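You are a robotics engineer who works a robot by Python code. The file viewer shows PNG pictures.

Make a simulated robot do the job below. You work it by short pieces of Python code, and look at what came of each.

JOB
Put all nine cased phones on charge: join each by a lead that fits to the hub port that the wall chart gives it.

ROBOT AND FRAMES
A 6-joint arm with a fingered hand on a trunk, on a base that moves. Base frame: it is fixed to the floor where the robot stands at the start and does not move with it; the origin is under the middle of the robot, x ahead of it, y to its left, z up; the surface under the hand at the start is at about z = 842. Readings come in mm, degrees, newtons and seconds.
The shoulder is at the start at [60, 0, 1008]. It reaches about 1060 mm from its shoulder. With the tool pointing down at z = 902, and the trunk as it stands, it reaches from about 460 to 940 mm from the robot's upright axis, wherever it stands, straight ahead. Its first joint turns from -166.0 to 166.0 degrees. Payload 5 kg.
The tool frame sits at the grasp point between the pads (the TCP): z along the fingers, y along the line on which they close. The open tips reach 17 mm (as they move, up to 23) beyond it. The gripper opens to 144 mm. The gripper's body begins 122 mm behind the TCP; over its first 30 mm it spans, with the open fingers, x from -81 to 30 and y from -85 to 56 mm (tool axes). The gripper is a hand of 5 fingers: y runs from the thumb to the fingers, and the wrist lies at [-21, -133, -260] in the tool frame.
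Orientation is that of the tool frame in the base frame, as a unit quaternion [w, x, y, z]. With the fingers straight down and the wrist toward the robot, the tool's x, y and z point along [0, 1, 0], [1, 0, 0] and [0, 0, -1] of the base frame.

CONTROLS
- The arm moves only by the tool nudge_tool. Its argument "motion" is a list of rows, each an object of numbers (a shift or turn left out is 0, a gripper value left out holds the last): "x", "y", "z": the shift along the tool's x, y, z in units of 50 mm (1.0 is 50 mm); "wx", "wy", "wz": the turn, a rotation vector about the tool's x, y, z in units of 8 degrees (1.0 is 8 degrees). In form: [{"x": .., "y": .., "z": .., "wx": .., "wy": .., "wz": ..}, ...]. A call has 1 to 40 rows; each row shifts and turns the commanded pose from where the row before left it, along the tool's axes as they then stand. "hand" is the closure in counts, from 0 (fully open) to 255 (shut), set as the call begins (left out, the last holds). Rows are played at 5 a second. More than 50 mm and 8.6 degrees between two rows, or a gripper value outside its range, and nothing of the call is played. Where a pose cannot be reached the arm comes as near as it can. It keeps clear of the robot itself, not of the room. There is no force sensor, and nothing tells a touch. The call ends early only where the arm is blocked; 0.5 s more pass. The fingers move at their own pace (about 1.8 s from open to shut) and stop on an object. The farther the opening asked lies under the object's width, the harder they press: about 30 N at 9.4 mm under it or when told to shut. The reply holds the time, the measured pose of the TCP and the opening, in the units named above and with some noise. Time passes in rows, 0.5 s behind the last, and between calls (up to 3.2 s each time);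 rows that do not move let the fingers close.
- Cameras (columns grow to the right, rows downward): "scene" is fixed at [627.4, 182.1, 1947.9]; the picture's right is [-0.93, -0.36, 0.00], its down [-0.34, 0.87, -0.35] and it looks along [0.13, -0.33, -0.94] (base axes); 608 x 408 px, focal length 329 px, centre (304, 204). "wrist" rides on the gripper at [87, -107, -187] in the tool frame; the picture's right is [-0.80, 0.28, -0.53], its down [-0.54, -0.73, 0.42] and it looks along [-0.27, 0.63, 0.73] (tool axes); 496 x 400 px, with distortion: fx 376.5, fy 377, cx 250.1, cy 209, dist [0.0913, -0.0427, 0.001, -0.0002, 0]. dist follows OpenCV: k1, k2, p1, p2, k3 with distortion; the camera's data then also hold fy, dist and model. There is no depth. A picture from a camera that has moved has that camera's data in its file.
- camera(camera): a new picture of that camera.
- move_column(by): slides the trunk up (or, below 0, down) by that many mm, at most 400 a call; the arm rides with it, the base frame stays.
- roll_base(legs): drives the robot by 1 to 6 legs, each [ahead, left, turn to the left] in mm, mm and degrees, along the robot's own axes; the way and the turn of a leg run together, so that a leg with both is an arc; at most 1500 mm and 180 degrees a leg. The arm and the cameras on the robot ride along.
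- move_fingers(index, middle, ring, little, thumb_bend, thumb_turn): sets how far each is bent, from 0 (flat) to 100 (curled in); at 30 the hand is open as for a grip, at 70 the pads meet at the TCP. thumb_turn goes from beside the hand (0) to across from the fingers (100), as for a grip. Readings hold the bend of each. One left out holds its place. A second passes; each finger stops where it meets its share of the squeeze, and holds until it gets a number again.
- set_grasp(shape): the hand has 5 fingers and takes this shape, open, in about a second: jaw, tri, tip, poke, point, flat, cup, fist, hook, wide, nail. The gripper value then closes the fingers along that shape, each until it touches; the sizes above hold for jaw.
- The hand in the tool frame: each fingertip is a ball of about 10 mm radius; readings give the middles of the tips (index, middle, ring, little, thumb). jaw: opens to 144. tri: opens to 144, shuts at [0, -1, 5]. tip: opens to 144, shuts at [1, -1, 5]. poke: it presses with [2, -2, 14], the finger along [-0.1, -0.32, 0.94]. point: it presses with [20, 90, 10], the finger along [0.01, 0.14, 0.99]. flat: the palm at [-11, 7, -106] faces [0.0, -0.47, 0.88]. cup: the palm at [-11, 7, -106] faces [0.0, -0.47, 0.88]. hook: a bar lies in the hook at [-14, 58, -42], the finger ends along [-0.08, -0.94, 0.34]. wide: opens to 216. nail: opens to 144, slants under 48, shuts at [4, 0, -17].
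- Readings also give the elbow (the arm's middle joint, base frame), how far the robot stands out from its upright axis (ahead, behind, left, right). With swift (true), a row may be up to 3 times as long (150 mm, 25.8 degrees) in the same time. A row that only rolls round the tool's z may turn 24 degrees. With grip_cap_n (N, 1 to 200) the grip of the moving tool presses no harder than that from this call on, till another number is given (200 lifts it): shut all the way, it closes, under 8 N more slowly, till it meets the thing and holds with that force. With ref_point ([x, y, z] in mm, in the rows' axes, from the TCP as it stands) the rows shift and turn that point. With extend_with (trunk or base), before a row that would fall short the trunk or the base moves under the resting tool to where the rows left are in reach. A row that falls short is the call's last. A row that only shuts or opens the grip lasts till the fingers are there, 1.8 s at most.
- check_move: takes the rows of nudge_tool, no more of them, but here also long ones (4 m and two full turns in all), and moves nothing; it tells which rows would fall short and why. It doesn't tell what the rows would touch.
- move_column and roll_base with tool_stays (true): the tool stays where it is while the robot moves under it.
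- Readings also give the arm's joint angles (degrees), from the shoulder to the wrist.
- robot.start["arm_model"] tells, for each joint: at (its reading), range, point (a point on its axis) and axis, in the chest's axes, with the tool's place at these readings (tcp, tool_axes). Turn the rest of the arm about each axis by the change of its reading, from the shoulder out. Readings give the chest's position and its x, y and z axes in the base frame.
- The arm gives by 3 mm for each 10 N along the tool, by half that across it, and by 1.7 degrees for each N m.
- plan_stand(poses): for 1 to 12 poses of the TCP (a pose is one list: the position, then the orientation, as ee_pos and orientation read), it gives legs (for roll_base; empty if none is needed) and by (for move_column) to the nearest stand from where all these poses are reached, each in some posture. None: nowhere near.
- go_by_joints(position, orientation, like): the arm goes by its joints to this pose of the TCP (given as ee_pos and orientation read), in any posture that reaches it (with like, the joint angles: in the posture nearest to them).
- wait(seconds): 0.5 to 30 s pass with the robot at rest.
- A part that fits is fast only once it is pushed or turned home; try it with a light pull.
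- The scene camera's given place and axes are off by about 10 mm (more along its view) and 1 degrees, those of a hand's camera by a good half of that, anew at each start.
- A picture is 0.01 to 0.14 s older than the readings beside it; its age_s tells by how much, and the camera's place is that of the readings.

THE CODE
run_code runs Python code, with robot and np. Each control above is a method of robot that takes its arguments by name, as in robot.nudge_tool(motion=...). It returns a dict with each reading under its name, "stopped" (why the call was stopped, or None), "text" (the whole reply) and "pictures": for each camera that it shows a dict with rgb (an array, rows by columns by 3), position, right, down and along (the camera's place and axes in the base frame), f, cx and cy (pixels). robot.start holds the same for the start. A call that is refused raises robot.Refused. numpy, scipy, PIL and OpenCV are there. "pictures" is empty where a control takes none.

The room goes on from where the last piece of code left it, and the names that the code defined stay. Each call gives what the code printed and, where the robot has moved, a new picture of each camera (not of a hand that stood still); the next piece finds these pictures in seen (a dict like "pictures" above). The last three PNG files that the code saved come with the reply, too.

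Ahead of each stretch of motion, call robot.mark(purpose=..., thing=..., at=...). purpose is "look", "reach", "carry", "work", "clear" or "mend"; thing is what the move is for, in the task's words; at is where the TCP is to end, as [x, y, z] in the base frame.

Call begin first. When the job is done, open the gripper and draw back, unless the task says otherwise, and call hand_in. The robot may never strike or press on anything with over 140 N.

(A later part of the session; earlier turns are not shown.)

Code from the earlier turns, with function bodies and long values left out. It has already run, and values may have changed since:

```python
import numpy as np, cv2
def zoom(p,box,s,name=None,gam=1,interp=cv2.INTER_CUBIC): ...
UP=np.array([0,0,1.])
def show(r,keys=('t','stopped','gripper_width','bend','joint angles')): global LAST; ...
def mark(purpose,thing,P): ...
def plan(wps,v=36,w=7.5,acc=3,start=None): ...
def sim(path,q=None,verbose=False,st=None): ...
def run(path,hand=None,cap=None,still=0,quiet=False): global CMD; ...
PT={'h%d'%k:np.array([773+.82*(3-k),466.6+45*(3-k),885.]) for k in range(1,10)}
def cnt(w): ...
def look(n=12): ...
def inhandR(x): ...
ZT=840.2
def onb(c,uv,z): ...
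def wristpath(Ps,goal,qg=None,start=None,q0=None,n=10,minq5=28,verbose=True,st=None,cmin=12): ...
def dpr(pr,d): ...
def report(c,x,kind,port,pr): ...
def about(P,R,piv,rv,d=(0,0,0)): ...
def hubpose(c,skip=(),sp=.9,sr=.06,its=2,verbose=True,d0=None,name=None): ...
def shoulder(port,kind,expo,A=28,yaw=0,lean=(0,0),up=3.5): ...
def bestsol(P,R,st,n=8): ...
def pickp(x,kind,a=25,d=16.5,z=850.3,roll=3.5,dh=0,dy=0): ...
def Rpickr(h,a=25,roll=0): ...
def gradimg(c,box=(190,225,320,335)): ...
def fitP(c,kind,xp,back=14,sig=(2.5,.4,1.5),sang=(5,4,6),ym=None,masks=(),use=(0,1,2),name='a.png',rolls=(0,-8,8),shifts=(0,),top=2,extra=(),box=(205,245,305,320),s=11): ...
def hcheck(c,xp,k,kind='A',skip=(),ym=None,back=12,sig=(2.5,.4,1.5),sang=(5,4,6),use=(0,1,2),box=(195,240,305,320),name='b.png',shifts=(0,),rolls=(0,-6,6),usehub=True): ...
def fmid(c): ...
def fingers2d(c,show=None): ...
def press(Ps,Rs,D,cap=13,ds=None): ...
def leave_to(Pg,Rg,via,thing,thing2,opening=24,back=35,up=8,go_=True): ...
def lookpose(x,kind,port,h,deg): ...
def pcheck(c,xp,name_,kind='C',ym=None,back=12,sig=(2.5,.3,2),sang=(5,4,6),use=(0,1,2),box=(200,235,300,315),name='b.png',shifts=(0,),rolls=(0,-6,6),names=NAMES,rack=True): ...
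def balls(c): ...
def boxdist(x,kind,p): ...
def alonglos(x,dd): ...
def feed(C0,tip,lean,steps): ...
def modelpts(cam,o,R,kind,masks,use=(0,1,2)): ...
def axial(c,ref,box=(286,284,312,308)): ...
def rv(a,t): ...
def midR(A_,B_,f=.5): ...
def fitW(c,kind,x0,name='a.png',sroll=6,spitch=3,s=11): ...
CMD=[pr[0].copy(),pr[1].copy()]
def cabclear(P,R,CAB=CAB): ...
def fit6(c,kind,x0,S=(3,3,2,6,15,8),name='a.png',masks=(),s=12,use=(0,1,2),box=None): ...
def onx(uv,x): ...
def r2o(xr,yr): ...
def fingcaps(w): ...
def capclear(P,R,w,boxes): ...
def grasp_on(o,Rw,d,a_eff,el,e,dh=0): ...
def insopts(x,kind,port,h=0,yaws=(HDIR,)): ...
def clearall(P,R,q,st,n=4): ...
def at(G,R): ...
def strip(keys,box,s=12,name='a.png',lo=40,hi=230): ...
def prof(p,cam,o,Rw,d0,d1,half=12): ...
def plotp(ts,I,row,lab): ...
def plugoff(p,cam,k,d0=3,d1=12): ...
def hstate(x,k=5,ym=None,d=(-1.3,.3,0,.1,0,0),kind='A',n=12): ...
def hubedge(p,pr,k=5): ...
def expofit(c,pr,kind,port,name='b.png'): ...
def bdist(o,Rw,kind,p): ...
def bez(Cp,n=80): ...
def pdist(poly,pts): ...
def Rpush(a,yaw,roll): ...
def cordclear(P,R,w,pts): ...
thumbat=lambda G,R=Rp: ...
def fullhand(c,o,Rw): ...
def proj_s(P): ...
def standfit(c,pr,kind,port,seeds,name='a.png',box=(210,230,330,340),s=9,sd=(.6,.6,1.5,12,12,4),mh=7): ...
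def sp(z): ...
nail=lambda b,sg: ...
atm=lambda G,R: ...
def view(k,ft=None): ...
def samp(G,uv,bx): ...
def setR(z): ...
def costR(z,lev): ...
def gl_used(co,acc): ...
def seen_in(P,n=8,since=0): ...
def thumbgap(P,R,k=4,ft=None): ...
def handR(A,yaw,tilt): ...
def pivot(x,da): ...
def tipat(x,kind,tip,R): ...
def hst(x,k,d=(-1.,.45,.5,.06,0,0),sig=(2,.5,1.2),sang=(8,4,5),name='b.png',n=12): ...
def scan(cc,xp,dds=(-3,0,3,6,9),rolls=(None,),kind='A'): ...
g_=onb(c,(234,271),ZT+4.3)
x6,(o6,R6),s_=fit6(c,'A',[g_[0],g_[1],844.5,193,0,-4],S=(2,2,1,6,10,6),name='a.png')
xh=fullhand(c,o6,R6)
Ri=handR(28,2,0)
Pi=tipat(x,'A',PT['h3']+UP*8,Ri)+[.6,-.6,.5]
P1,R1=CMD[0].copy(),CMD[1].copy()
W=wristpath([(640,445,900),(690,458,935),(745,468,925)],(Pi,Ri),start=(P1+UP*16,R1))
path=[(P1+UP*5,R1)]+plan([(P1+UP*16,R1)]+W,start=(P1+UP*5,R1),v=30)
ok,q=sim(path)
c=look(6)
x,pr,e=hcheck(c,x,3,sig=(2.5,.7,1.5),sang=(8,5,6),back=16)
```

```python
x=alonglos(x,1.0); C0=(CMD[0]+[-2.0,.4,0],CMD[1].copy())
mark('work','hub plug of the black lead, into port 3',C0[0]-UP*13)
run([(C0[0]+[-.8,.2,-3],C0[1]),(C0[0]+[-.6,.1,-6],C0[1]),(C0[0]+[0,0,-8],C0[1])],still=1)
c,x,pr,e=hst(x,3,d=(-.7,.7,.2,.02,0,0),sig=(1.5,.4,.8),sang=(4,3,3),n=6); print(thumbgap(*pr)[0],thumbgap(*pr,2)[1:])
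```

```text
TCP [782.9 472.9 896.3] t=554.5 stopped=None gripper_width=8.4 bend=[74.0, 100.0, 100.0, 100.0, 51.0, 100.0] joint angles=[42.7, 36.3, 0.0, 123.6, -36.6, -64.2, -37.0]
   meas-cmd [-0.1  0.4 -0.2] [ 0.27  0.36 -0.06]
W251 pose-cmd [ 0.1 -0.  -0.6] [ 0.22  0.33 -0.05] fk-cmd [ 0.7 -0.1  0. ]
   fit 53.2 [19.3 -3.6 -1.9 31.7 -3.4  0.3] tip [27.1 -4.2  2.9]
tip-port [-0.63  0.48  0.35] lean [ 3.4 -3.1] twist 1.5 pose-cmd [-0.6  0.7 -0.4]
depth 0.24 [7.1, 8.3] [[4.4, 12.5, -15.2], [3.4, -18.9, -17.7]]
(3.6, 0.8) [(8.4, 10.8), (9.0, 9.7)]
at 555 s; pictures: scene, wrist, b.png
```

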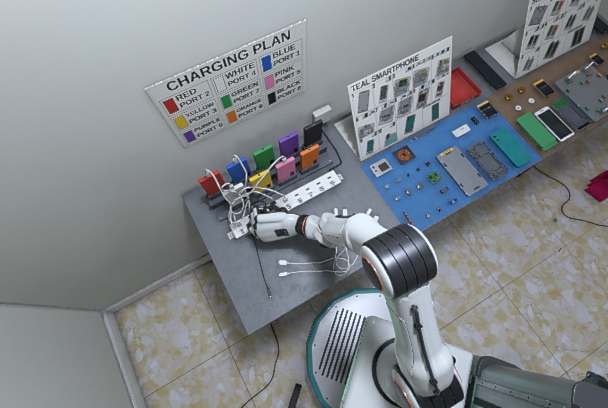

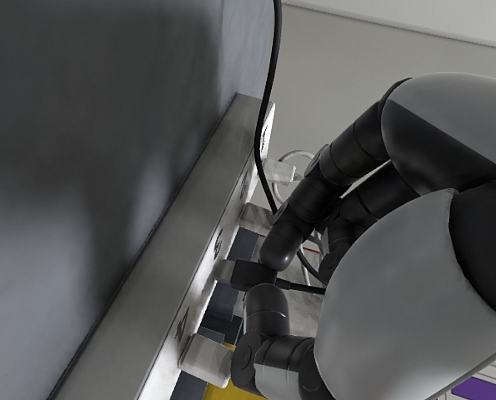

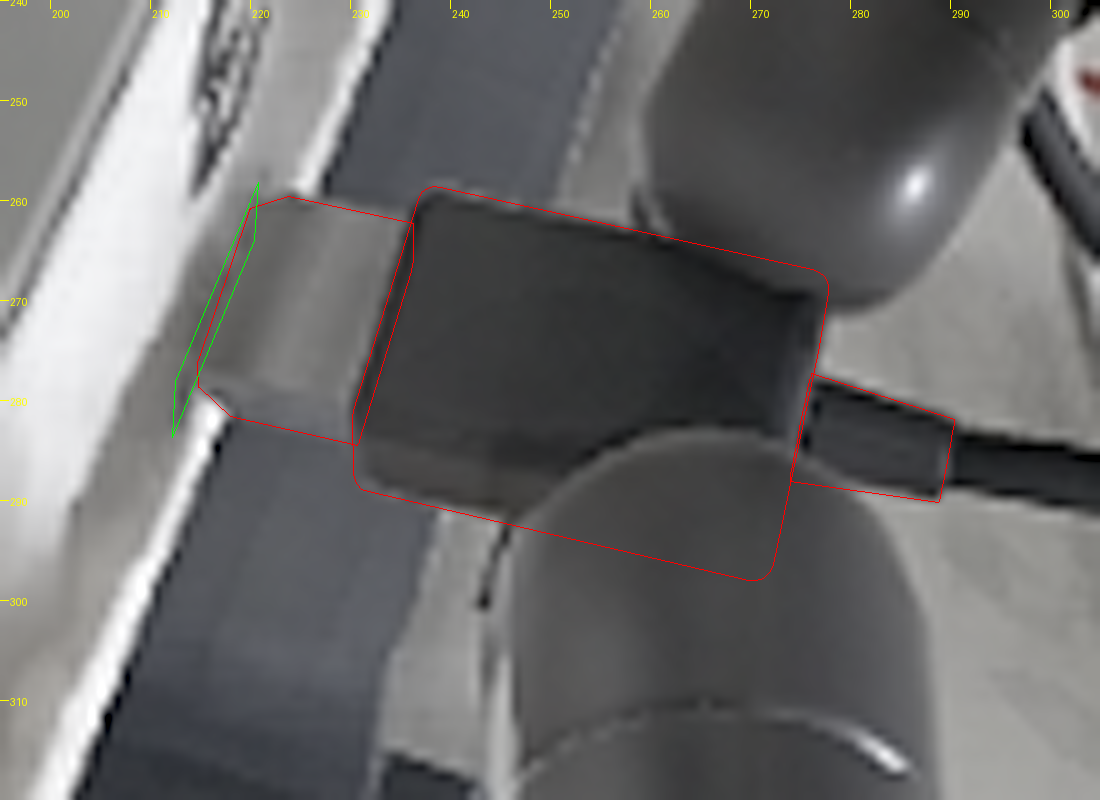

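```python
C1=(CMD[0].copy(),CMD[1].copy()); piv=PT['h3'].copy()
run([about(*C1,piv,rv_,d=d_) for rv_,d_ in (([0,0,0],[.5,-.4,-1.3]),([0,0,.5],[.9,-.5,-2.6]),([.5,0,1.5],[1.2,-.5,-3.8]),([1,0,0],[1.3,-.5,-5]),([1,0,1],[1.4,-.5,-5.8]))],still=1,hand=255,cap=14)
c,x,pr,e=hst(x,3,d=(-.7,.7,.2,.02,0,0),sig=(2.5,.4,.8),sang=(5,4,4),n=6); print(thumbgap(*pr)[0],thumbgap(*pr,2)[1:])
```

```text
TCP [784.8 472.6 893.1] t=556.0 stopped=None gripper_width=8.6 bend=[74.0, 100.0, 100.0, 100.0, 51.0, 100.0] joint angles=[43.6, 37.5, 0.0, 122.4, -38.3, -65.6, -35.6]
   meas-cmd [0.4 0.8 2.3] [-0.08  0.13  0.13]
W252 pose-cmd [ 0.7 -0.1  2.5] [-0.08  0.18  0.12] fk-cmd [ 1.8 -0.4  2.8]
   fit 49.1 [19.  -3.1 -3.4 30.8 -2.8  1.2] tip [26.9 -3.6  1.3]
tip-port [ 0.13  0.26 -1.41] lean [ 2.7 -1.8] twist 1.8 pose-cmd [-0.   0.6  2.7]
depth -1.57 [7.4, 6.9] [[4.3, 12.8, -15.4], [1.1, -17.4, -18.1]]
(1.3, -2.7) [(7.3, 10.6), (7.3, 9.3)]
at 556 s; pictures: scene, wrist, b.png
```

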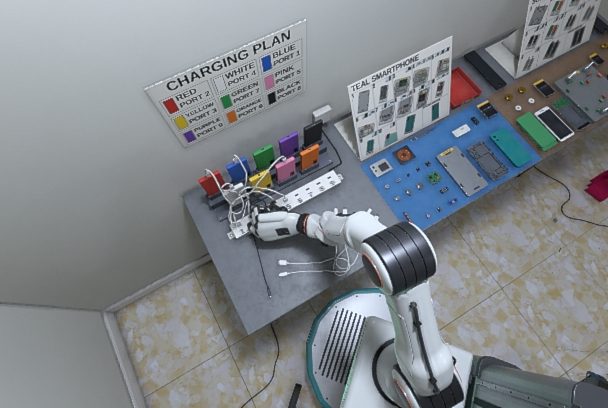

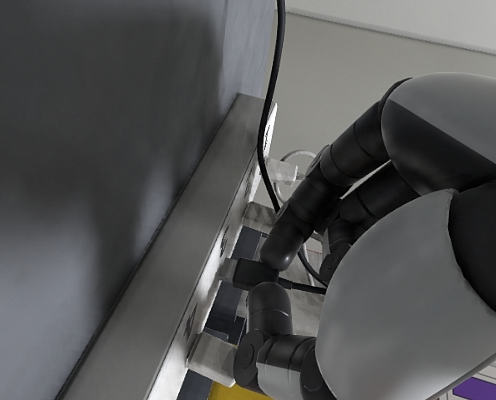

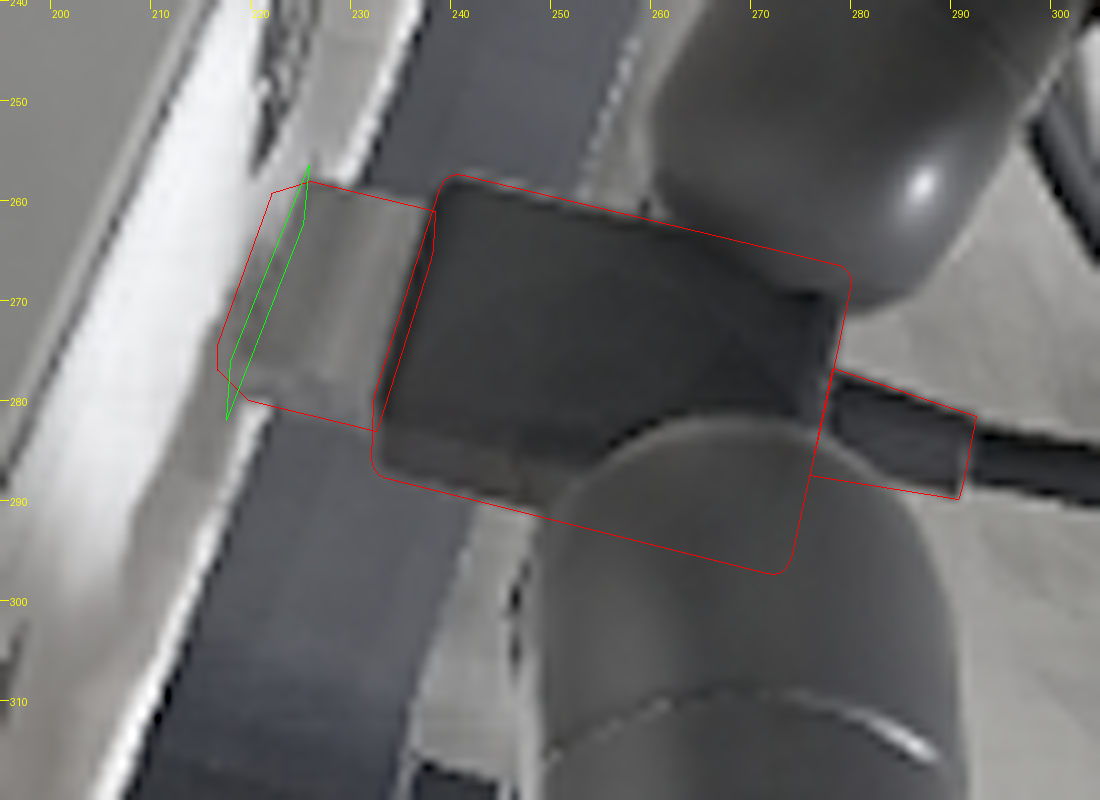

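```python
C2=(CMD[0].copy(),CMD[1].copy())
run([about(*C2,piv,rv_,d=d_) for rv_,d_ in (([0,0,1.5],[0,0,.3]),([0,0,3],[0,0,0]),([0,0,4],[.2,-.2,-.5]),([0,0,3],[0,0,-.8]))],still=1)
c,x,pr,e=hst(x,3,d=(-.7,.7,.2,.02,0,0),sig=(2.5,.4,.8),sang=(5,4,4),n=6); print(thumbgap(*pr)[0],thumbgap(*pr,2)[1:])
```

```text
TCP [784.5 471.2 892.1] t=557.1 stopped=None gripper_width=8.7 bend=[74.0, 100.0, 100.0, 100.0, 51.0, 100.0] joint angles=[44.8, 38.1, 0.0, 121.0, -43.0, -66.3, -33.5]
   meas-cmd [ 0.3 -1.1  2.1] [-0.17  0.47 -0.16]
W253 pose-cmd [ 0.1 -0.7  2.1] [-0.11  0.51 -0.1 ] fk-cmd [ 0.8 -0.4  2.3]
   fit 47.2 [18.3 -3.3 -3.3 32.2 -3.9  3.4] tip [26.  -3.9  1.6]
tip-port [ 0.1  -0.6  -1.99] lean [ 3.9 -2.7] twist 2.2 pose-cmd [-0.6  0.   2.3]
depth -2.04 [6.9, 7.5] [[4.3, 12.8, -15.4], [2.3, -16.7, -19.0]]
(-0.2, -3.5) [(8.8, 12.9), (9.0, 11.7)]
at 557 s; pictures: scene, wrist, b.png
```

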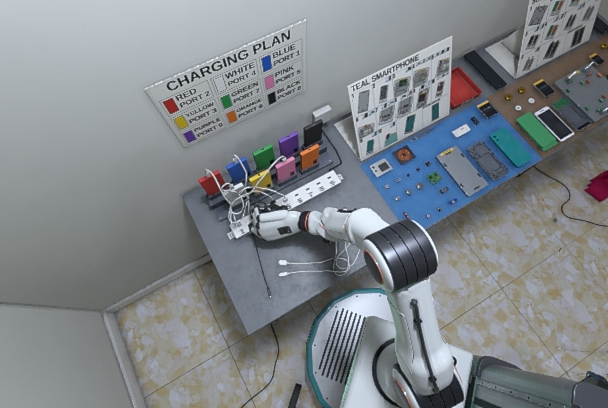

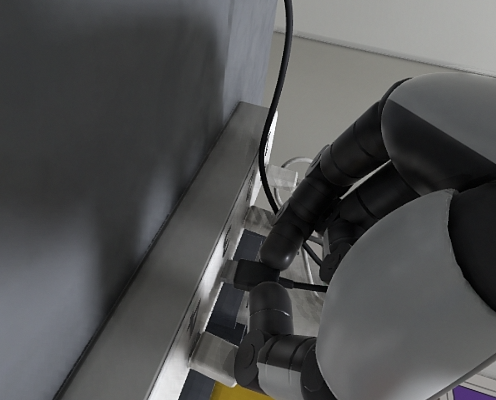

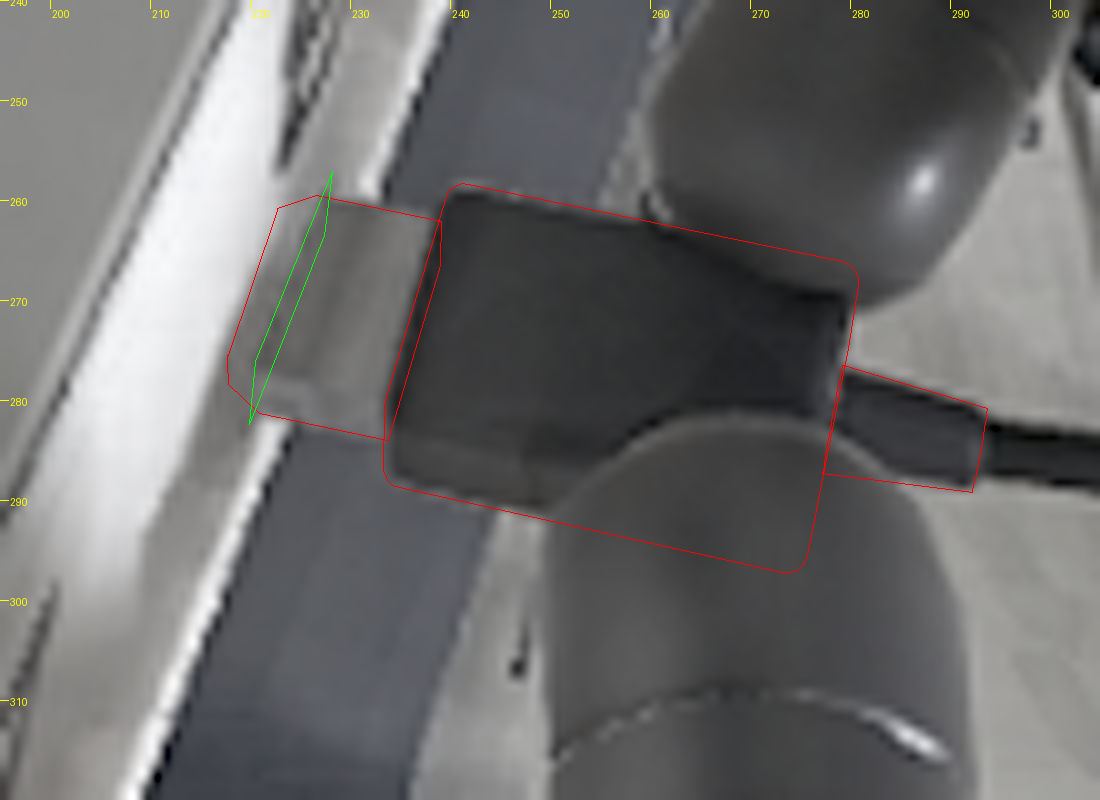

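```python
run([about(*C2,piv,rv_,d=d_) for rv_,d_ in (([0,0,1.5],[.2,0,-1]),([1,1,.8],[.4,0,-1.8]),([-.5,1.5,1.2],[.4,.3,-2.5]),([1,1,.5],[.4,0,-3]),([0,1,1],[.4,0,-3.3]))],still=1,hand=255,cap=15)
c,x,pr,e=hst(x,3,d=(-.7,.7,.2,.02,0,0),sig=(2.5,.4,.8),sang=(5,4,4),n=6); print(thumbgap(*pr)[0],thumbgap(*pr,2)[1:])
```

```text
TCP [783.7 471.5 890.4] t=558.7 stopped=None gripper_width=8.7 bend=[74.0, 100.0, 100.0, 100.0, 51.0, 100.0] joint angles=[44.0, 37.8, 0.0, 121.6, -40.7, -65.4, -34.0]
   meas-cmd [-1.4 -0.5  3.1] [ 0.2  -0.04  0.03]
W254 pose-cmd [-1.4 -1.   3.7] [ 0.17 -0.    0.04] fk-cmd [0.7 0.5 4.2]
   fit 47.0 [17.8 -3.4 -3.5 32.3 -4.2  3.4] tip [25.6 -4.1  1.4]
tip-port [-0.85 -0.98 -2.52] lean [ 3.5 -2.8] twist 0.3 pose-cmd [-2.1 -0.3  3.9]
depth -2.24 [6.7, 7.4] [[4.3, 12.8, -15.4], [2.3, -16.7, -19.0]]
(-0.2, -1.8) [(8.4, 12.6), (8.4, 11.3)]
at 559 s; pictures: scene, wrist, b.png
```

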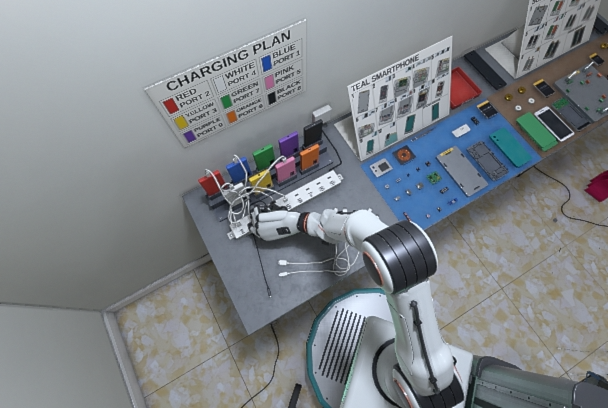

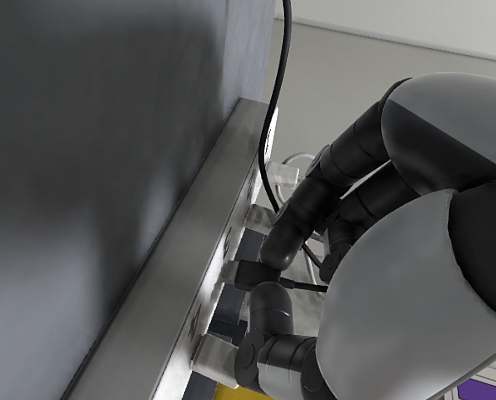

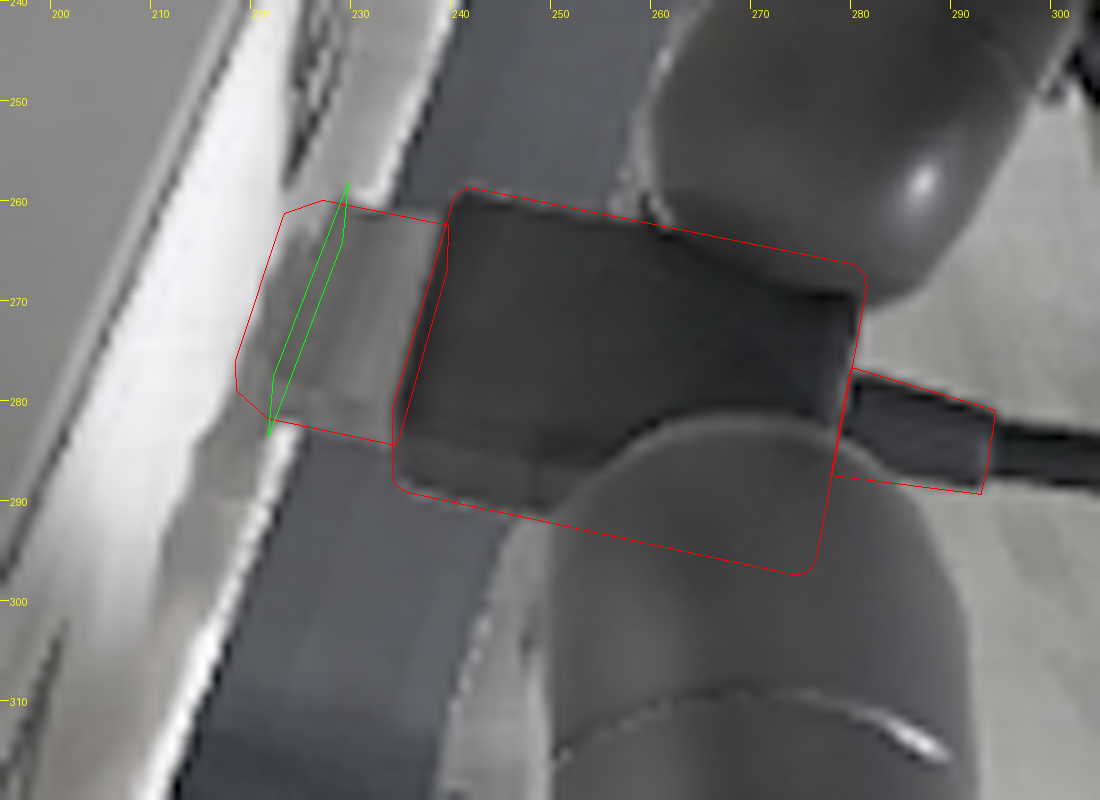

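```python
C3=(CMD[0].copy(),CMD[1].copy())
run([about(*C3,piv,rv_,d=d_) for rv_,d_ in (([1,1,.5],[.5,-.3,0]),([2,2,1.5],[.8,-.5,0]),([2.5,2,0],[1,-.6,-.3]),([2,2.5,1.5],[1,-.3,-.5]),([2,2,1],[1,-.3,-.5]))],still=1)
c,x,pr,e=hst(x,3,d=(-.7,.7,.2,.02,0,0),sig=(2.5,.4,.8),sang=(5,4,4),n=6); print(thumbgap(*pr)[0],thumbgap(*pr,2)[1:])
```

```text
TCP [783.4 471.  890.8] t=560.2 stopped=None gripper_width=8.7 bend=[74.0, 100.0, 100.0, 100.0, 51.0, 100.0] joint angles=[44.9, 37.9, 0.0, 120.2, -44.5, -65.2, -29.2]
   meas-cmd [-3.2 -0.3  4.3] [-0.31  0.23 -0.13]
W255 pose-cmd [-2.9 -0.4  4.8] [-0.28  0.22 -0.12] fk-cmd [ 0.1 -0.   5.3]
   fit 47.8 [17.6 -3.5 -3.6 32.5 -5.3  3.4] tip [25.3 -4.4  1.3]
tip-port [-1.51 -0.93 -1.61] lean [ 1.6 -2.3] twist 1.3 pose-cmd [-3.6  0.3  5. ]
depth -2.13 [6.4, 7.0] [[4.3, 12.8, -15.4], [1.1, -17.0, -18.4]]
(-0.9, -4.1) [(9.4, 13.1), (9.5, 11.8)]
at 560 s; pictures: scene, wrist, b.png
```

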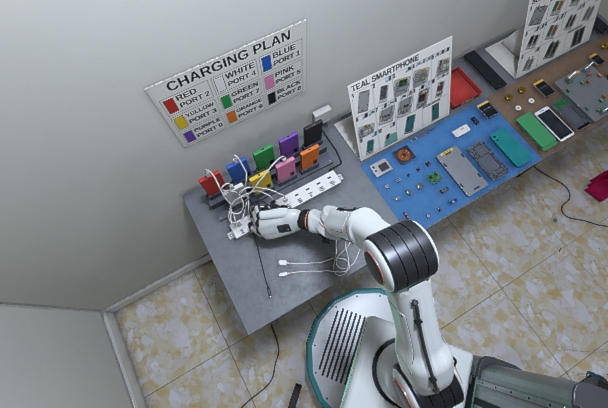

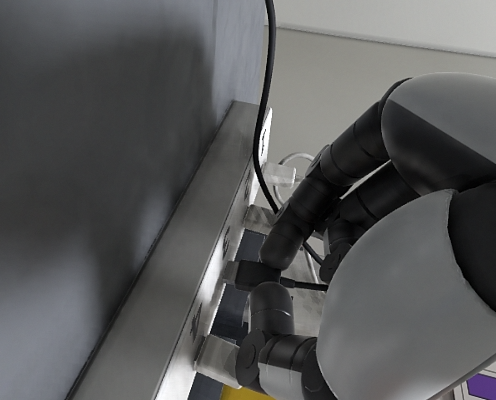

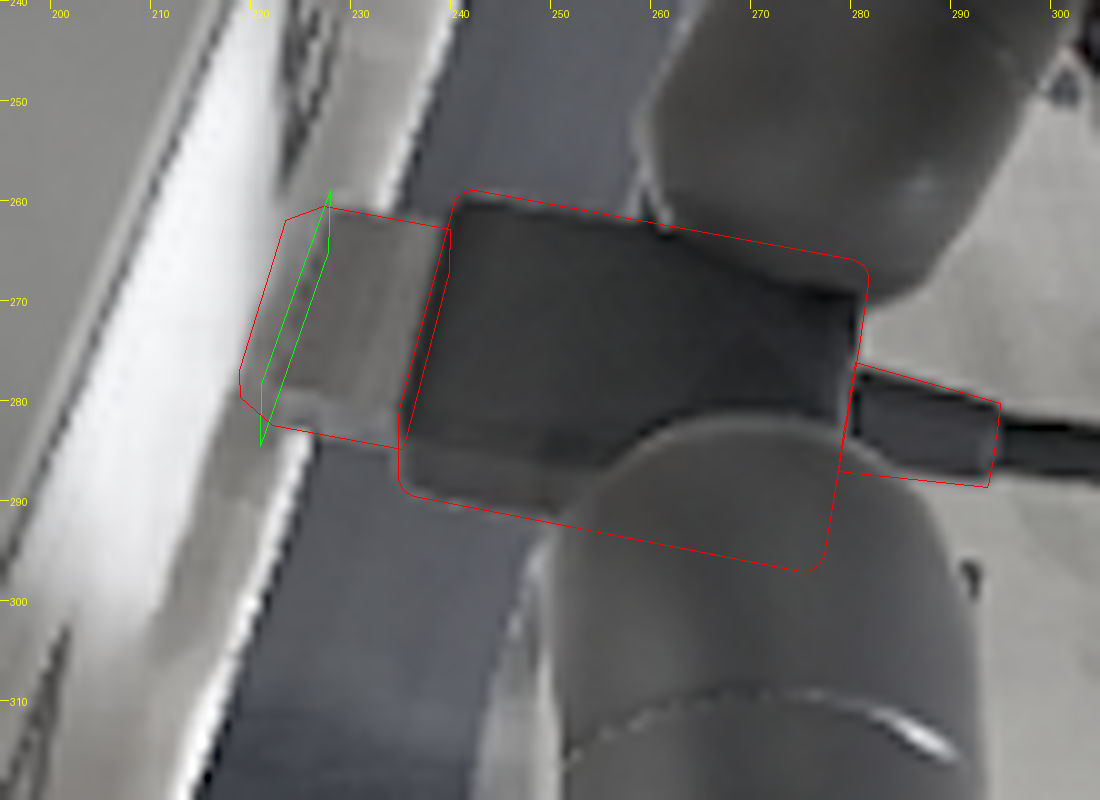

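```python
run([about(*C2,piv,rv_,d=d_) for rv_,d_ in (([.5,1,0],[.5,0,-3]),([0,1,-1.5],[.3,0,-3]),([0,1,-3],[.3,0,-3.2]),([0,1,-4.5],[.3,0,-3.3]))],still=1)
c,x,pr,e=hst(x,3,d=(-.7,.7,.2,.02,0,0),sig=(2.5,.4,.8),sang=(5,4,4),n=6); print(thumbgap(*pr)[0],thumbgap(*pr,2)[1:])
```

```text
TCP [783.9 471.  890.6] t=561.4 stopped=None gripper_width=8.6 bend=[74.0, 100.0, 100.0, 100.0, 51.0, 100.0] joint angles=[41.7, 36.8, 0.0, 124.1, -32.3, -64.0, -37.3]
   meas-cmd [-1.4  0.2  3.3] [0.59 0.2  0.31]
W256 pose-cmd [-1.7 -0.   4. ] [0.56 0.19 0.3 ] fk-cmd [-0.4  0.4  3.6]
   fit 46.5 [17.6 -3.7 -2.8 33.4 -5.4  1.7] tip [25.2 -4.6  2.2]
tip-port [-0.51 -0.57 -2.28] lean [ 4. -4.] twist -3.3 pose-cmd [-2.4  0.7  4.2]
depth -3.08 [6.7, 7.4] [[4.3, 12.8, -15.4], [2.0, -17.4, -18.7]]
(2.3, 2.2) [(5.8, 9.3), (5.6, 7.9)]
at 561 s; pictures: scene, wrist, b.png
```

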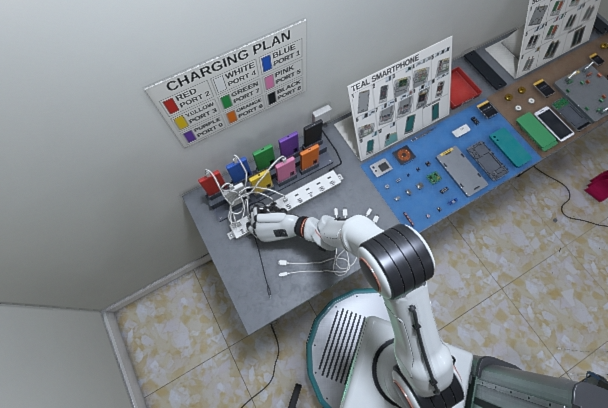

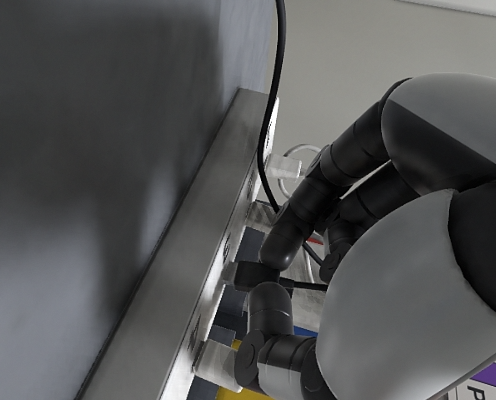

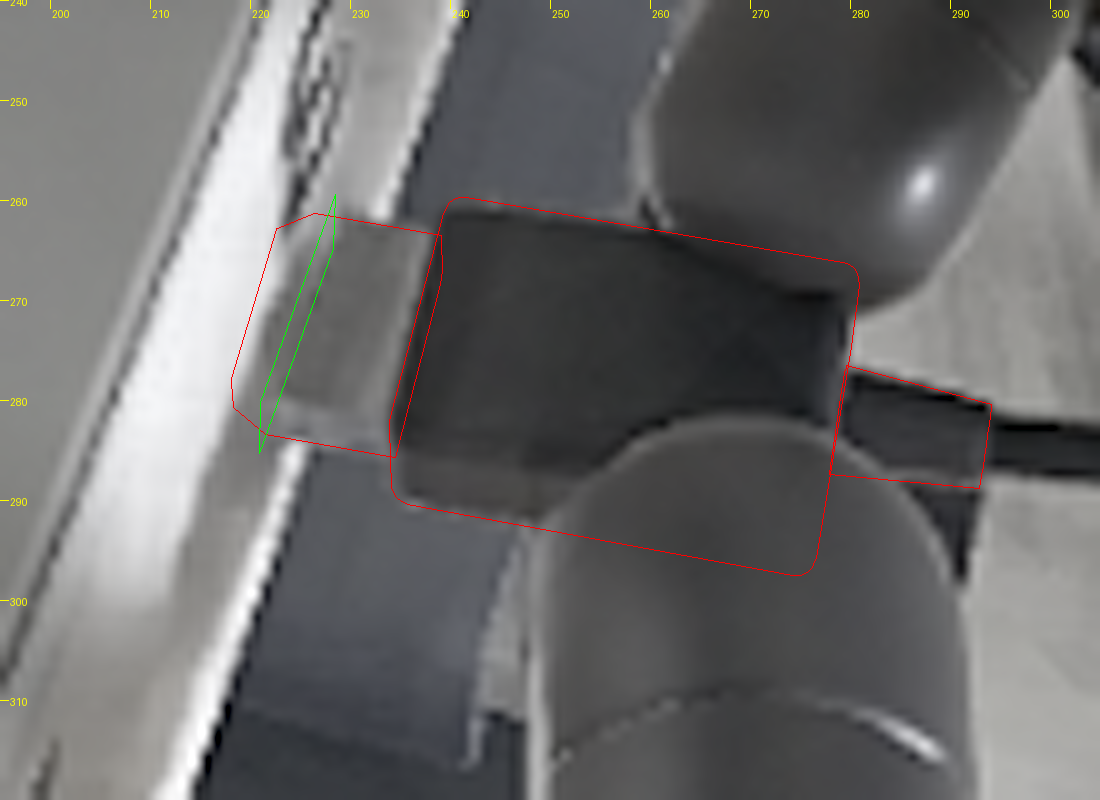

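```python
run([about(*C2,piv,rv_,d=d_) for rv_,d_ in (([.3,.5,-3],[0,0,-3.6]),([.5,0,-2],[0,0,-4.2]),([.5,0,-3],[0,0,-4.8]),([.5,0,-2.3],[0,0,-5]))],still=1)
c,x,pr,e=hst(x,3,d=(-.7,.7,.2,.02,0,0),sig=(2.5,.4,.8),sang=(5,4,4),n=6); print(thumbgap(*pr)[0],thumbgap(*pr,2)[1:])
```

```text
TCP [783.2 471.2 889.3] t=562.5 stopped=None gripper_width=8.7 bend=[74.0, 100.0, 100.0, 100.0, 51.0, 100.0] joint angles=[42.7, 37.9, 0.0, 123.5, -33.7, -66.6, -37.2]
   meas-cmd [-1.3  0.1  3.5] [ 0.22 -0.06  0.03]
W257 pose-cmd [-0.4 -0.2  3.4] [ 0.28 -0.06  0.05] fk-cmd [0.4 0.9 4.7]
   fit 45.2 [17.3 -4.1 -3.2 33.1 -6.8  1.7] tip [24.9 -5.2  1.7]
tip-port [ 0.43 -1.29 -4.17] lean [ 5.1 -5. ] twist -1.6 pose-cmd [-1.1  0.5  3.6]
depth -3.91 [6.5, 7.4] [[4.3, 12.8, -15.4], [0.6, -16.5, -18.9]]
(0.0, -0.1) [(5.8, 10.2), (5.5, 8.9)]
at 563 s; pictures: scene, wrist, b.png
```

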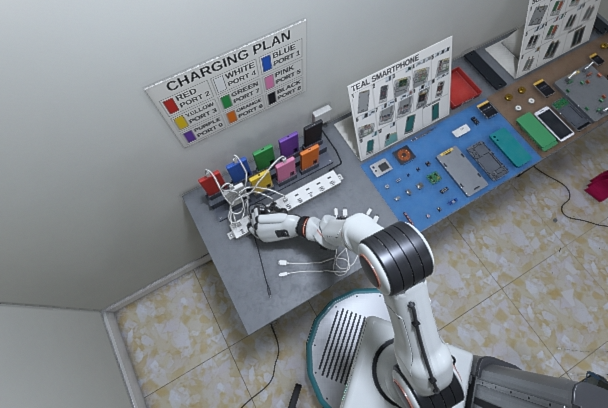

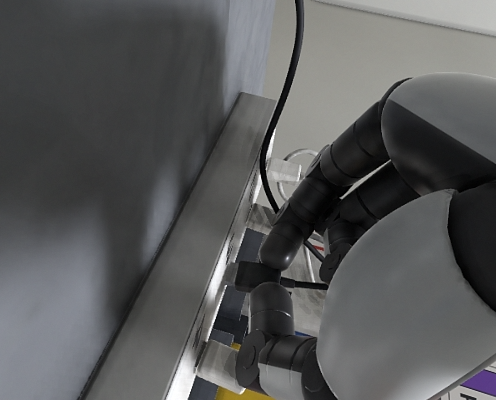

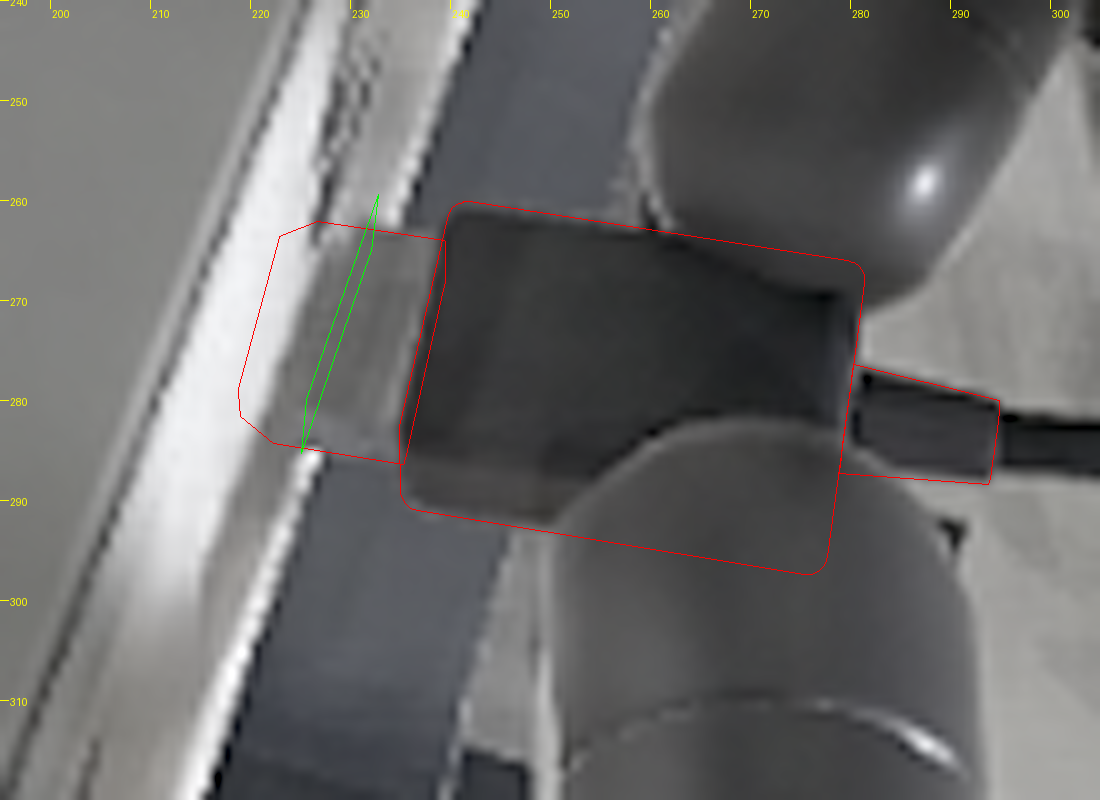

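```python
ftS=[[4.6,13.2,-16.5],0,0,0,[1.5,-17,-19]]; ftS=[f if f else [0,0,0] for f in ftS]
ftO=[[3.8,19.8,-15.9],[0]*3,[0]*3,[0]*3,[2.7,-21,-17.9]]
for A_ in (22,28,34):
  for yw_ in (-4,-1,2):
    for e_ in (0,2):
        Ps,Rs=shoulder(PT['h3']+[-e_,0,0],'A',0,A=A_,yaw=yw_,up=4.5); Ps2,_=shoulder(PT['h3']+[-e_,0,0],'A',5.4,A=A_,yaw=yw_,up=4.5)
        print(A_,yw_,e_,Ps.round(1),thumbgap(Ps,Rs,4,ftS)[0],thumbgap(Ps,Rs,2,ftS)[1:],'open',thumbgap(Ps2,Rs,4,ftO)[0],thumbgap(Ps2,Rs,2,ftO)[1:])
```

```text
22 -4 0 [789.9 468.6 895.4] (1.7, -0.9) [(2.0, 4.7), (0.6, 3.3)] open (3.9, -1.0) [(3.1, 0.1), (3.0, -1.2)]
22 -4 2 [787.9 468.6 895.4] (2.6, 0.8) [(3.3, 6.1), (2.0, 4.7)] open (4.5, 0.5) [(3.7, 1.6), (4.0, 0.4)]
22 -1 0 [789.9 469.5 895.4] (0.9, -3.0) [(3.3, 6.3), (2.0, 4.9)] open (3.5, -2.7) [(3.7, 1.9), (4.0, 0.7)]
22 -1 2 [787.9 469.5 895.4] (1.7, -1.2) [(4.6, 7.7), (3.5, 6.3)] open (3.9, -1.3) [(4.5, 3.4), (5.2, 2.4)]
22 2 0 [789.8 470.4 895.4] (0.3, -5.0) [(4.7, 7.9), (3.5, 6.5)] open (3.2, -4.3) [(4.5, 3.6), (5.2, 2.6)]
22 2 2 [787.8 470.4 895.4] (0.9, -3.3) [(5.9, 9.4), (5.1, 8.0)] open (3.4, -3.0) [(5.3, 5.0), (6.5, 4.4)]
28 -4 0 [789.5 468.7 893.6] (2.0, -1.4) [(2.7, 4.5), (1.3, 3.1)] open (4.3, -1.1) [(3.9, 0.4), (4.0, -1.0)]
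28 -4 2 [787.5 468.7 893.6] (2.8, 0.3) [(3.8, 5.9), (2.6, 4.5)] open (4.8, 0.4) [(4.4, 1.8), (5.0, 0.6)]
28 -1 0 [789.5 469.5 893.6] (1.3, -3.4) [(3.9, 6.1), (2.6, 4.7)] open (3.9, -2.7) [(4.4, 2.0), (5.0, 0.9)]
28 -1 2 [787.5 469.5 893.6] (1.9, -1.7) [(5.1, 7.5), (4.0, 6.1)] open (4.2, -1.3) [(5.0, 3.5), (6.0, 2.5)]
28 2 0 [789.4 470.4 893.6] (0.9, -5.2) [(5.1, 7.7), (4.1, 6.3)] open (3.7, -4.0) [(5.0, 3.7), (6.1, 2.8)]
28 2 2 [787.4 470.4 893.6] (1.3, -3.6) [(6.3, 9.2), (5.5, 7.8)] open (3.8, -2.9) [(5.7, 5.1), (7.3, 4.4)]
34 -4 0 [788.9 468.7 891.9] (2.2, -1.8) [(3.3, 4.3), (2.0, 2.9)] open (4.6, -1.1) [(4.6, 0.7), (5.0, -0.7)]
34 -4 2 [786.9 468.7 891.9] (2.9, -0.2) [(4.4, 5.7), (3.2, 4.3)] open (5.0, 0.3) [(4.9, 2.0), (5.8, 0.8)]
34 -1 0 [788.9 469.5 891.9] (1.7, -3.7) [(4.4, 5.9), (3.2, 4.5)] open (4.3, -2.6) [(5.0, 2.2), (5.8, 1.0)]
34 -1 2 [786.9 469.5 891.9] (2.2, -2.1) [(5.5, 7.3), (4.5, 5.9)] open (4.5, -1.4) [(5.5, 3.6), (6.8, 2.6)]
34 2 0 [788.8 470.4 891.9] (1.4, -5.4) [(5.5, 7.5), (4.6, 6.1)] open (4.2, -3.8) [(5.5, 3.7), (6.8, 2.9)]
34 2 2 [786.8 470.4 891.9] (1.7, -4.0) [(6.7, 8.9), (5.9, 7.5)] open (4.2, -2.8) [(6.1, 5.1), (8.0, 4.5)]
at 563 s; pictures: none, as the robot has not moved
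```

```python
P1,R1=CMD[0].copy(),CMD[1].copy()
run([(P1+[-1.2,0,3.6],R1)],still=1)
Ps,Rs=shoulder(PT['h3']+[-2.4,0,0],'A',5.4,A=33,yaw=-.5,lean=(2,-2),up=4.5); Ps=Ps+[.7,-.7,0]; print(Ps,CMD[0])
run([(CMD[0]+[-.5,0,.5],R1),(CMD[0]*.5+Ps*.5+[-1,0,1],midR(R1,Rs)),(Ps,Rs)],hand=cnt(19))
c=look(8); pr=hubpose(c,skip=('p1','p2','p3','p4','p5')); z_,o_,R_=standfit(c,pr,'A',PT['h3'],[[0,0,3.8,0,0,0],[0,0,3.8,-4,4,0]],box=(200,230,320,340))
print([(pr[0]+pr[1]@b-(o_-R_[:,0]*23.3)).round(1) for b in balls(c)])
```

```text
TCP [783.  473.  890.9] t=563.0 stopped=None gripper_width=8.7 bend=[74.0, 100.0, 100.0, 100.0, 51.0, 100.0] joint angles=[42.6, 37.6, 0.0, 123.6, -33.8, -66.2, -37.1]
   meas-cmd [-0.3  1.8  1.5] [ 0.23  0.11 -0.05]
[786.17 470.12 897.58] [783.29 471.13 889.42]
TCP [786.4 471.1 897.4] t=564.7 stopped=None gripper_width=20.9 bend=[72.0, 93.0, 95.0, 96.0, 50.0, 100.0] joint angles=[41.7, 34.2, 0.0, 122.7, -39.9, -57.4, -32.2]
   meas-cmd [ 0.2  1.  -0.2] [ 0.21 -0.2   0.09]
W258 pose-cmd [0.  0.5 0.5] [ 0.22 -0.16  0.08] fk-cmd [0.6 0.4 0. ]
  hub pose [-1.15  0.6  -0.24  0.04  0.   -0.01] +- [0.38 0.21 0.13] [('d2', np.float64(0.91), [-0.2, 0.1]), ('d3', np.float64(0.95), [0.0, -0.0]), ('d4', np.float64(0.94), [0.0, 0.0])]
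  stand [(np.float64(62.8), [0.4, -0.0, 3.6, -1.9, 2.7, 3.3]), (np.float64(62.5), [0.4, -0.2, 3.8, -0.8, 3.6, 5.0])]
[array([-0.5, 22.6,  3.9]), array([ -4.4, -19.4,   4.4])]
at 565 s; pictures: scene, wrist, a.png
```

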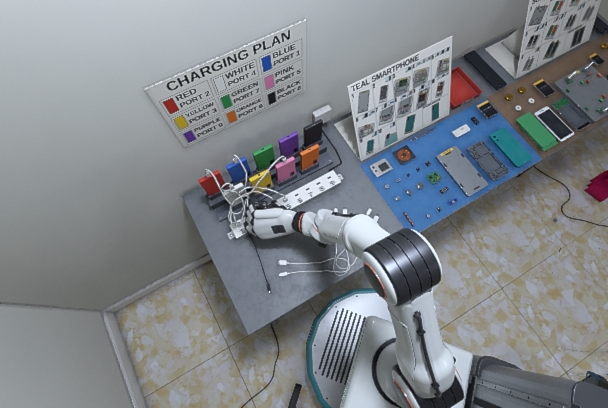

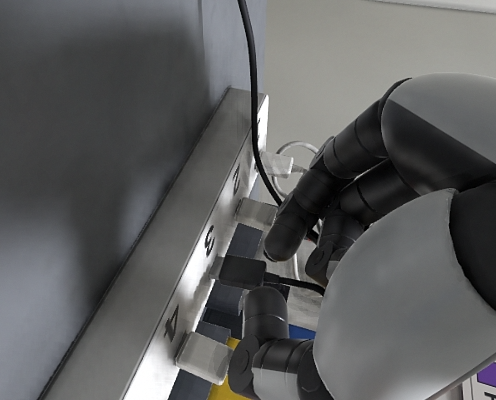

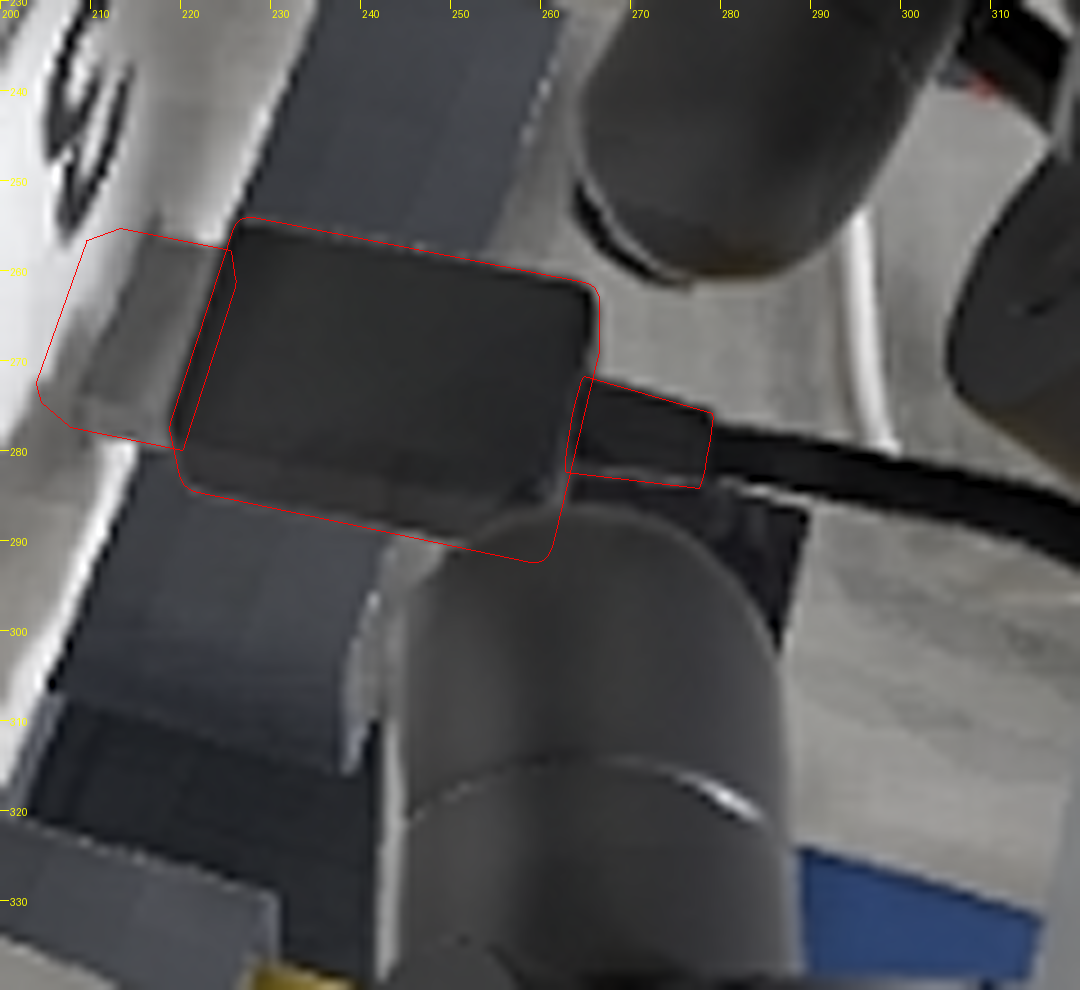

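```python
Ps2=CMD[0]+[.5,-.3,.5]
mark('work','hub plug of the black lead, pressed home in port 3',Ps2-UP*8)
press(Ps2,Rs,14.5)
c=look(8); pr=dpr(c['pr'],np.array([-1.,.6,0,.04,0,0])); d_,g=hubedge(c,pr,3); print(np.median(d_[g>10])); z_,o_,R_=standfit(c,pr,'A',PT['h3'],[[0,0,9,0,0,0],[0,0,7,0,0,0]],box=(200,230,320,340)); print(np.round(LAST['fingertips'],1)[[0,4]],thumbgap(*pr)[0],thumbgap(*pr,2)[1:])
```

```text
TCP [787.2 468.9 898.1] t=566.3 stopped=None gripper_width=8.6 bend=[74.0, 97.0, 98.0, 100.0, 52.0, 100.0] joint angles=[41.6, 33.9, 0.0, 122.5, -40.3, -56.8, -32.0]
   meas-cmd [ 0.5 -0.9  0. ] [-0.1   0.08 -0.03]
TCP [785.3 469.3 892.8] t=568.0 stopped=None gripper_width=7.9 bend=[74.0, 100.0, 100.0, 100.0, 52.0, 100.0] joint angles=[41.7, 35.0, 0.0, 122.2, -39.8, -57.5, -32.7]
   meas-cmd [-1.3 -0.5  9.2] [-0.02 -0.    0.13]
W259 pose-cmd [-0.9 -0.3  8.7] [-0.02  0.    0.17] fk-cmd [1.7 0.6 9.4]
-0.8970638950548314
  stand [(np.float64(28.5), [0.4, -0.3, 8.3, 3.9, 5.8, 7.8]), (np.float64(28.1), [0.3, -0.4, 8.2, 3.9, 6.0, 7.8])]
[[  5.9  12.6 -16.5]
 [  0.7 -16.4 -17.7]] (2.6, -1.6) [(7.2, 10.1), (6.5, 8.7)]
at 568 s; pictures: scene, wrist, a.png
```

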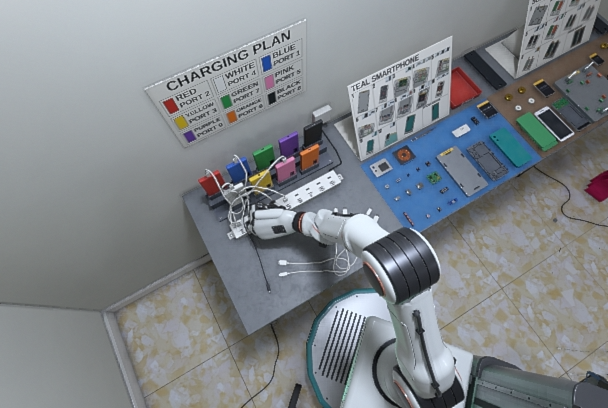

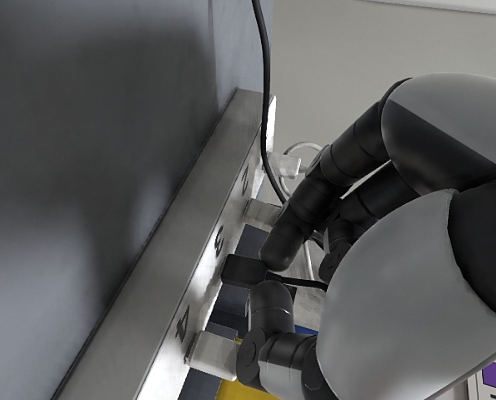

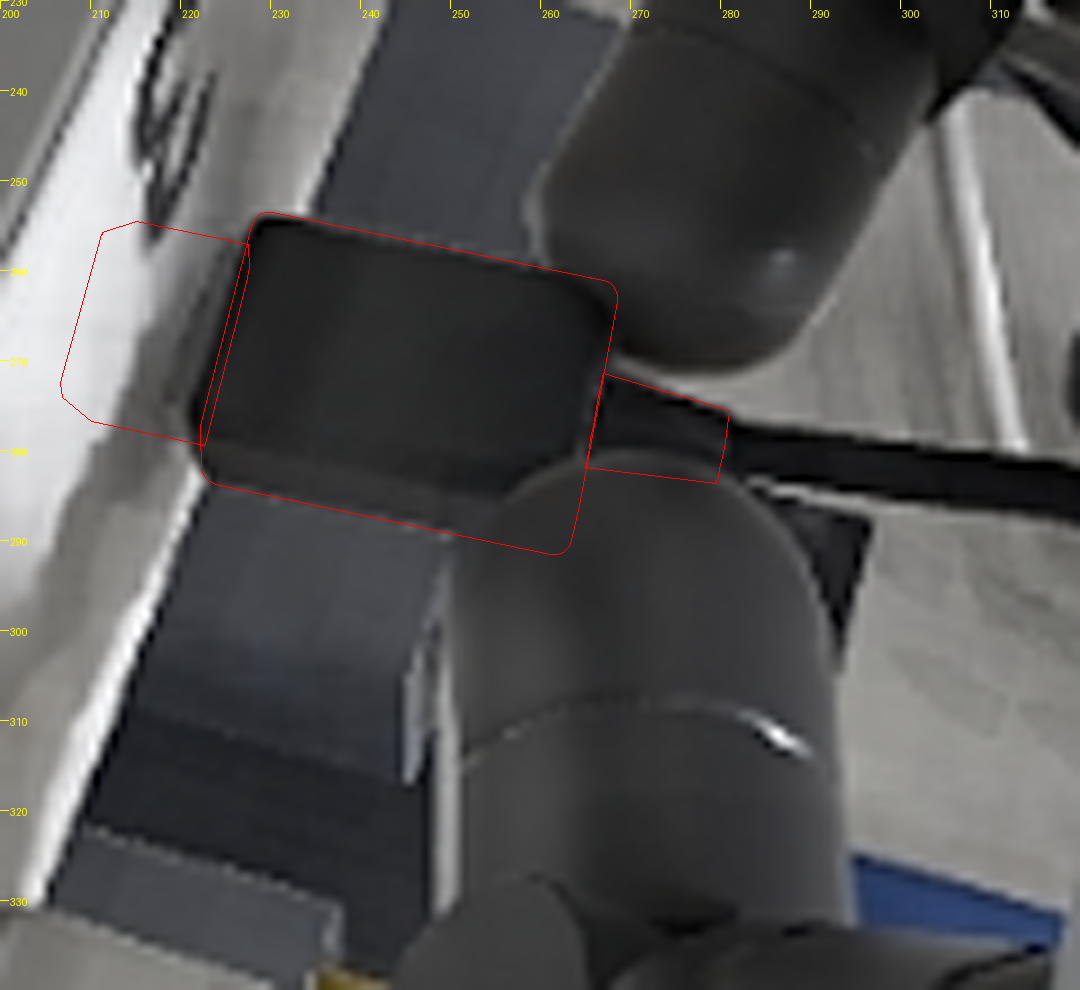

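```python
P1=CMD[0].copy()
run([(P1+UP*d_,Rs) for d_ in (4,8,11,12.5)],still=1)
c=look(8); pr=hubpose(c,skip=('p1','p2','p3','p4','p5')); d_,g=hubedge(c,pr,3); print(np.median(d_[g>10])); z_,o_,R_=standfit(c,pr,'A',PT['h3'],[[0,0,9,0,0,0],[0,0,7,0,0,0]],box=(200,230,320,340),sd=(.4,.4,1.5,3,3,3)); zoom(c,(170,190,300,390),5,'b.png',gam=.6)
```

```text
TCP [786.3 470.5 898.4] t=569.5 stopped=None gripper_width=5.7 bend=[75.0, 100.0, 100.0, 100.0, 54.0, 100.0] joint angles=[41.6, 33.9, 0.0, 122.5, -40.4, -56.7, -32.1]
   meas-cmd [-0.3  0.7  2.3] [-0.13  0.17 -0.05]
W260 pose-cmd [-0.1 -0.3  1.8] [-0.12  0.18 -0.01] fk-cmd [1.7 0.5 3.5]
  hub pose [-0.35  0.24  0.29  0.04  0.   -0.02] +- [0.38 0.21 0.13] [('d2', np.float64(0.92), [-0.1, -0.1]), ('d3', np.float64(0.94), [-0.1, 0.3]), ('d4', np.float64(0.94), [0.1, -0.0])]
-0.11625567519971271
  stand [(np.float64(21.6), [0.1, -0.2, 9.2, -0.7, 5.2, -4.2]), (np.float64(20.8), [0.2, -0.1, 8.0, -0.8, 5.2, -4.0])]
at 570 s; pictures: scene, wrist, a.png, b.png
```

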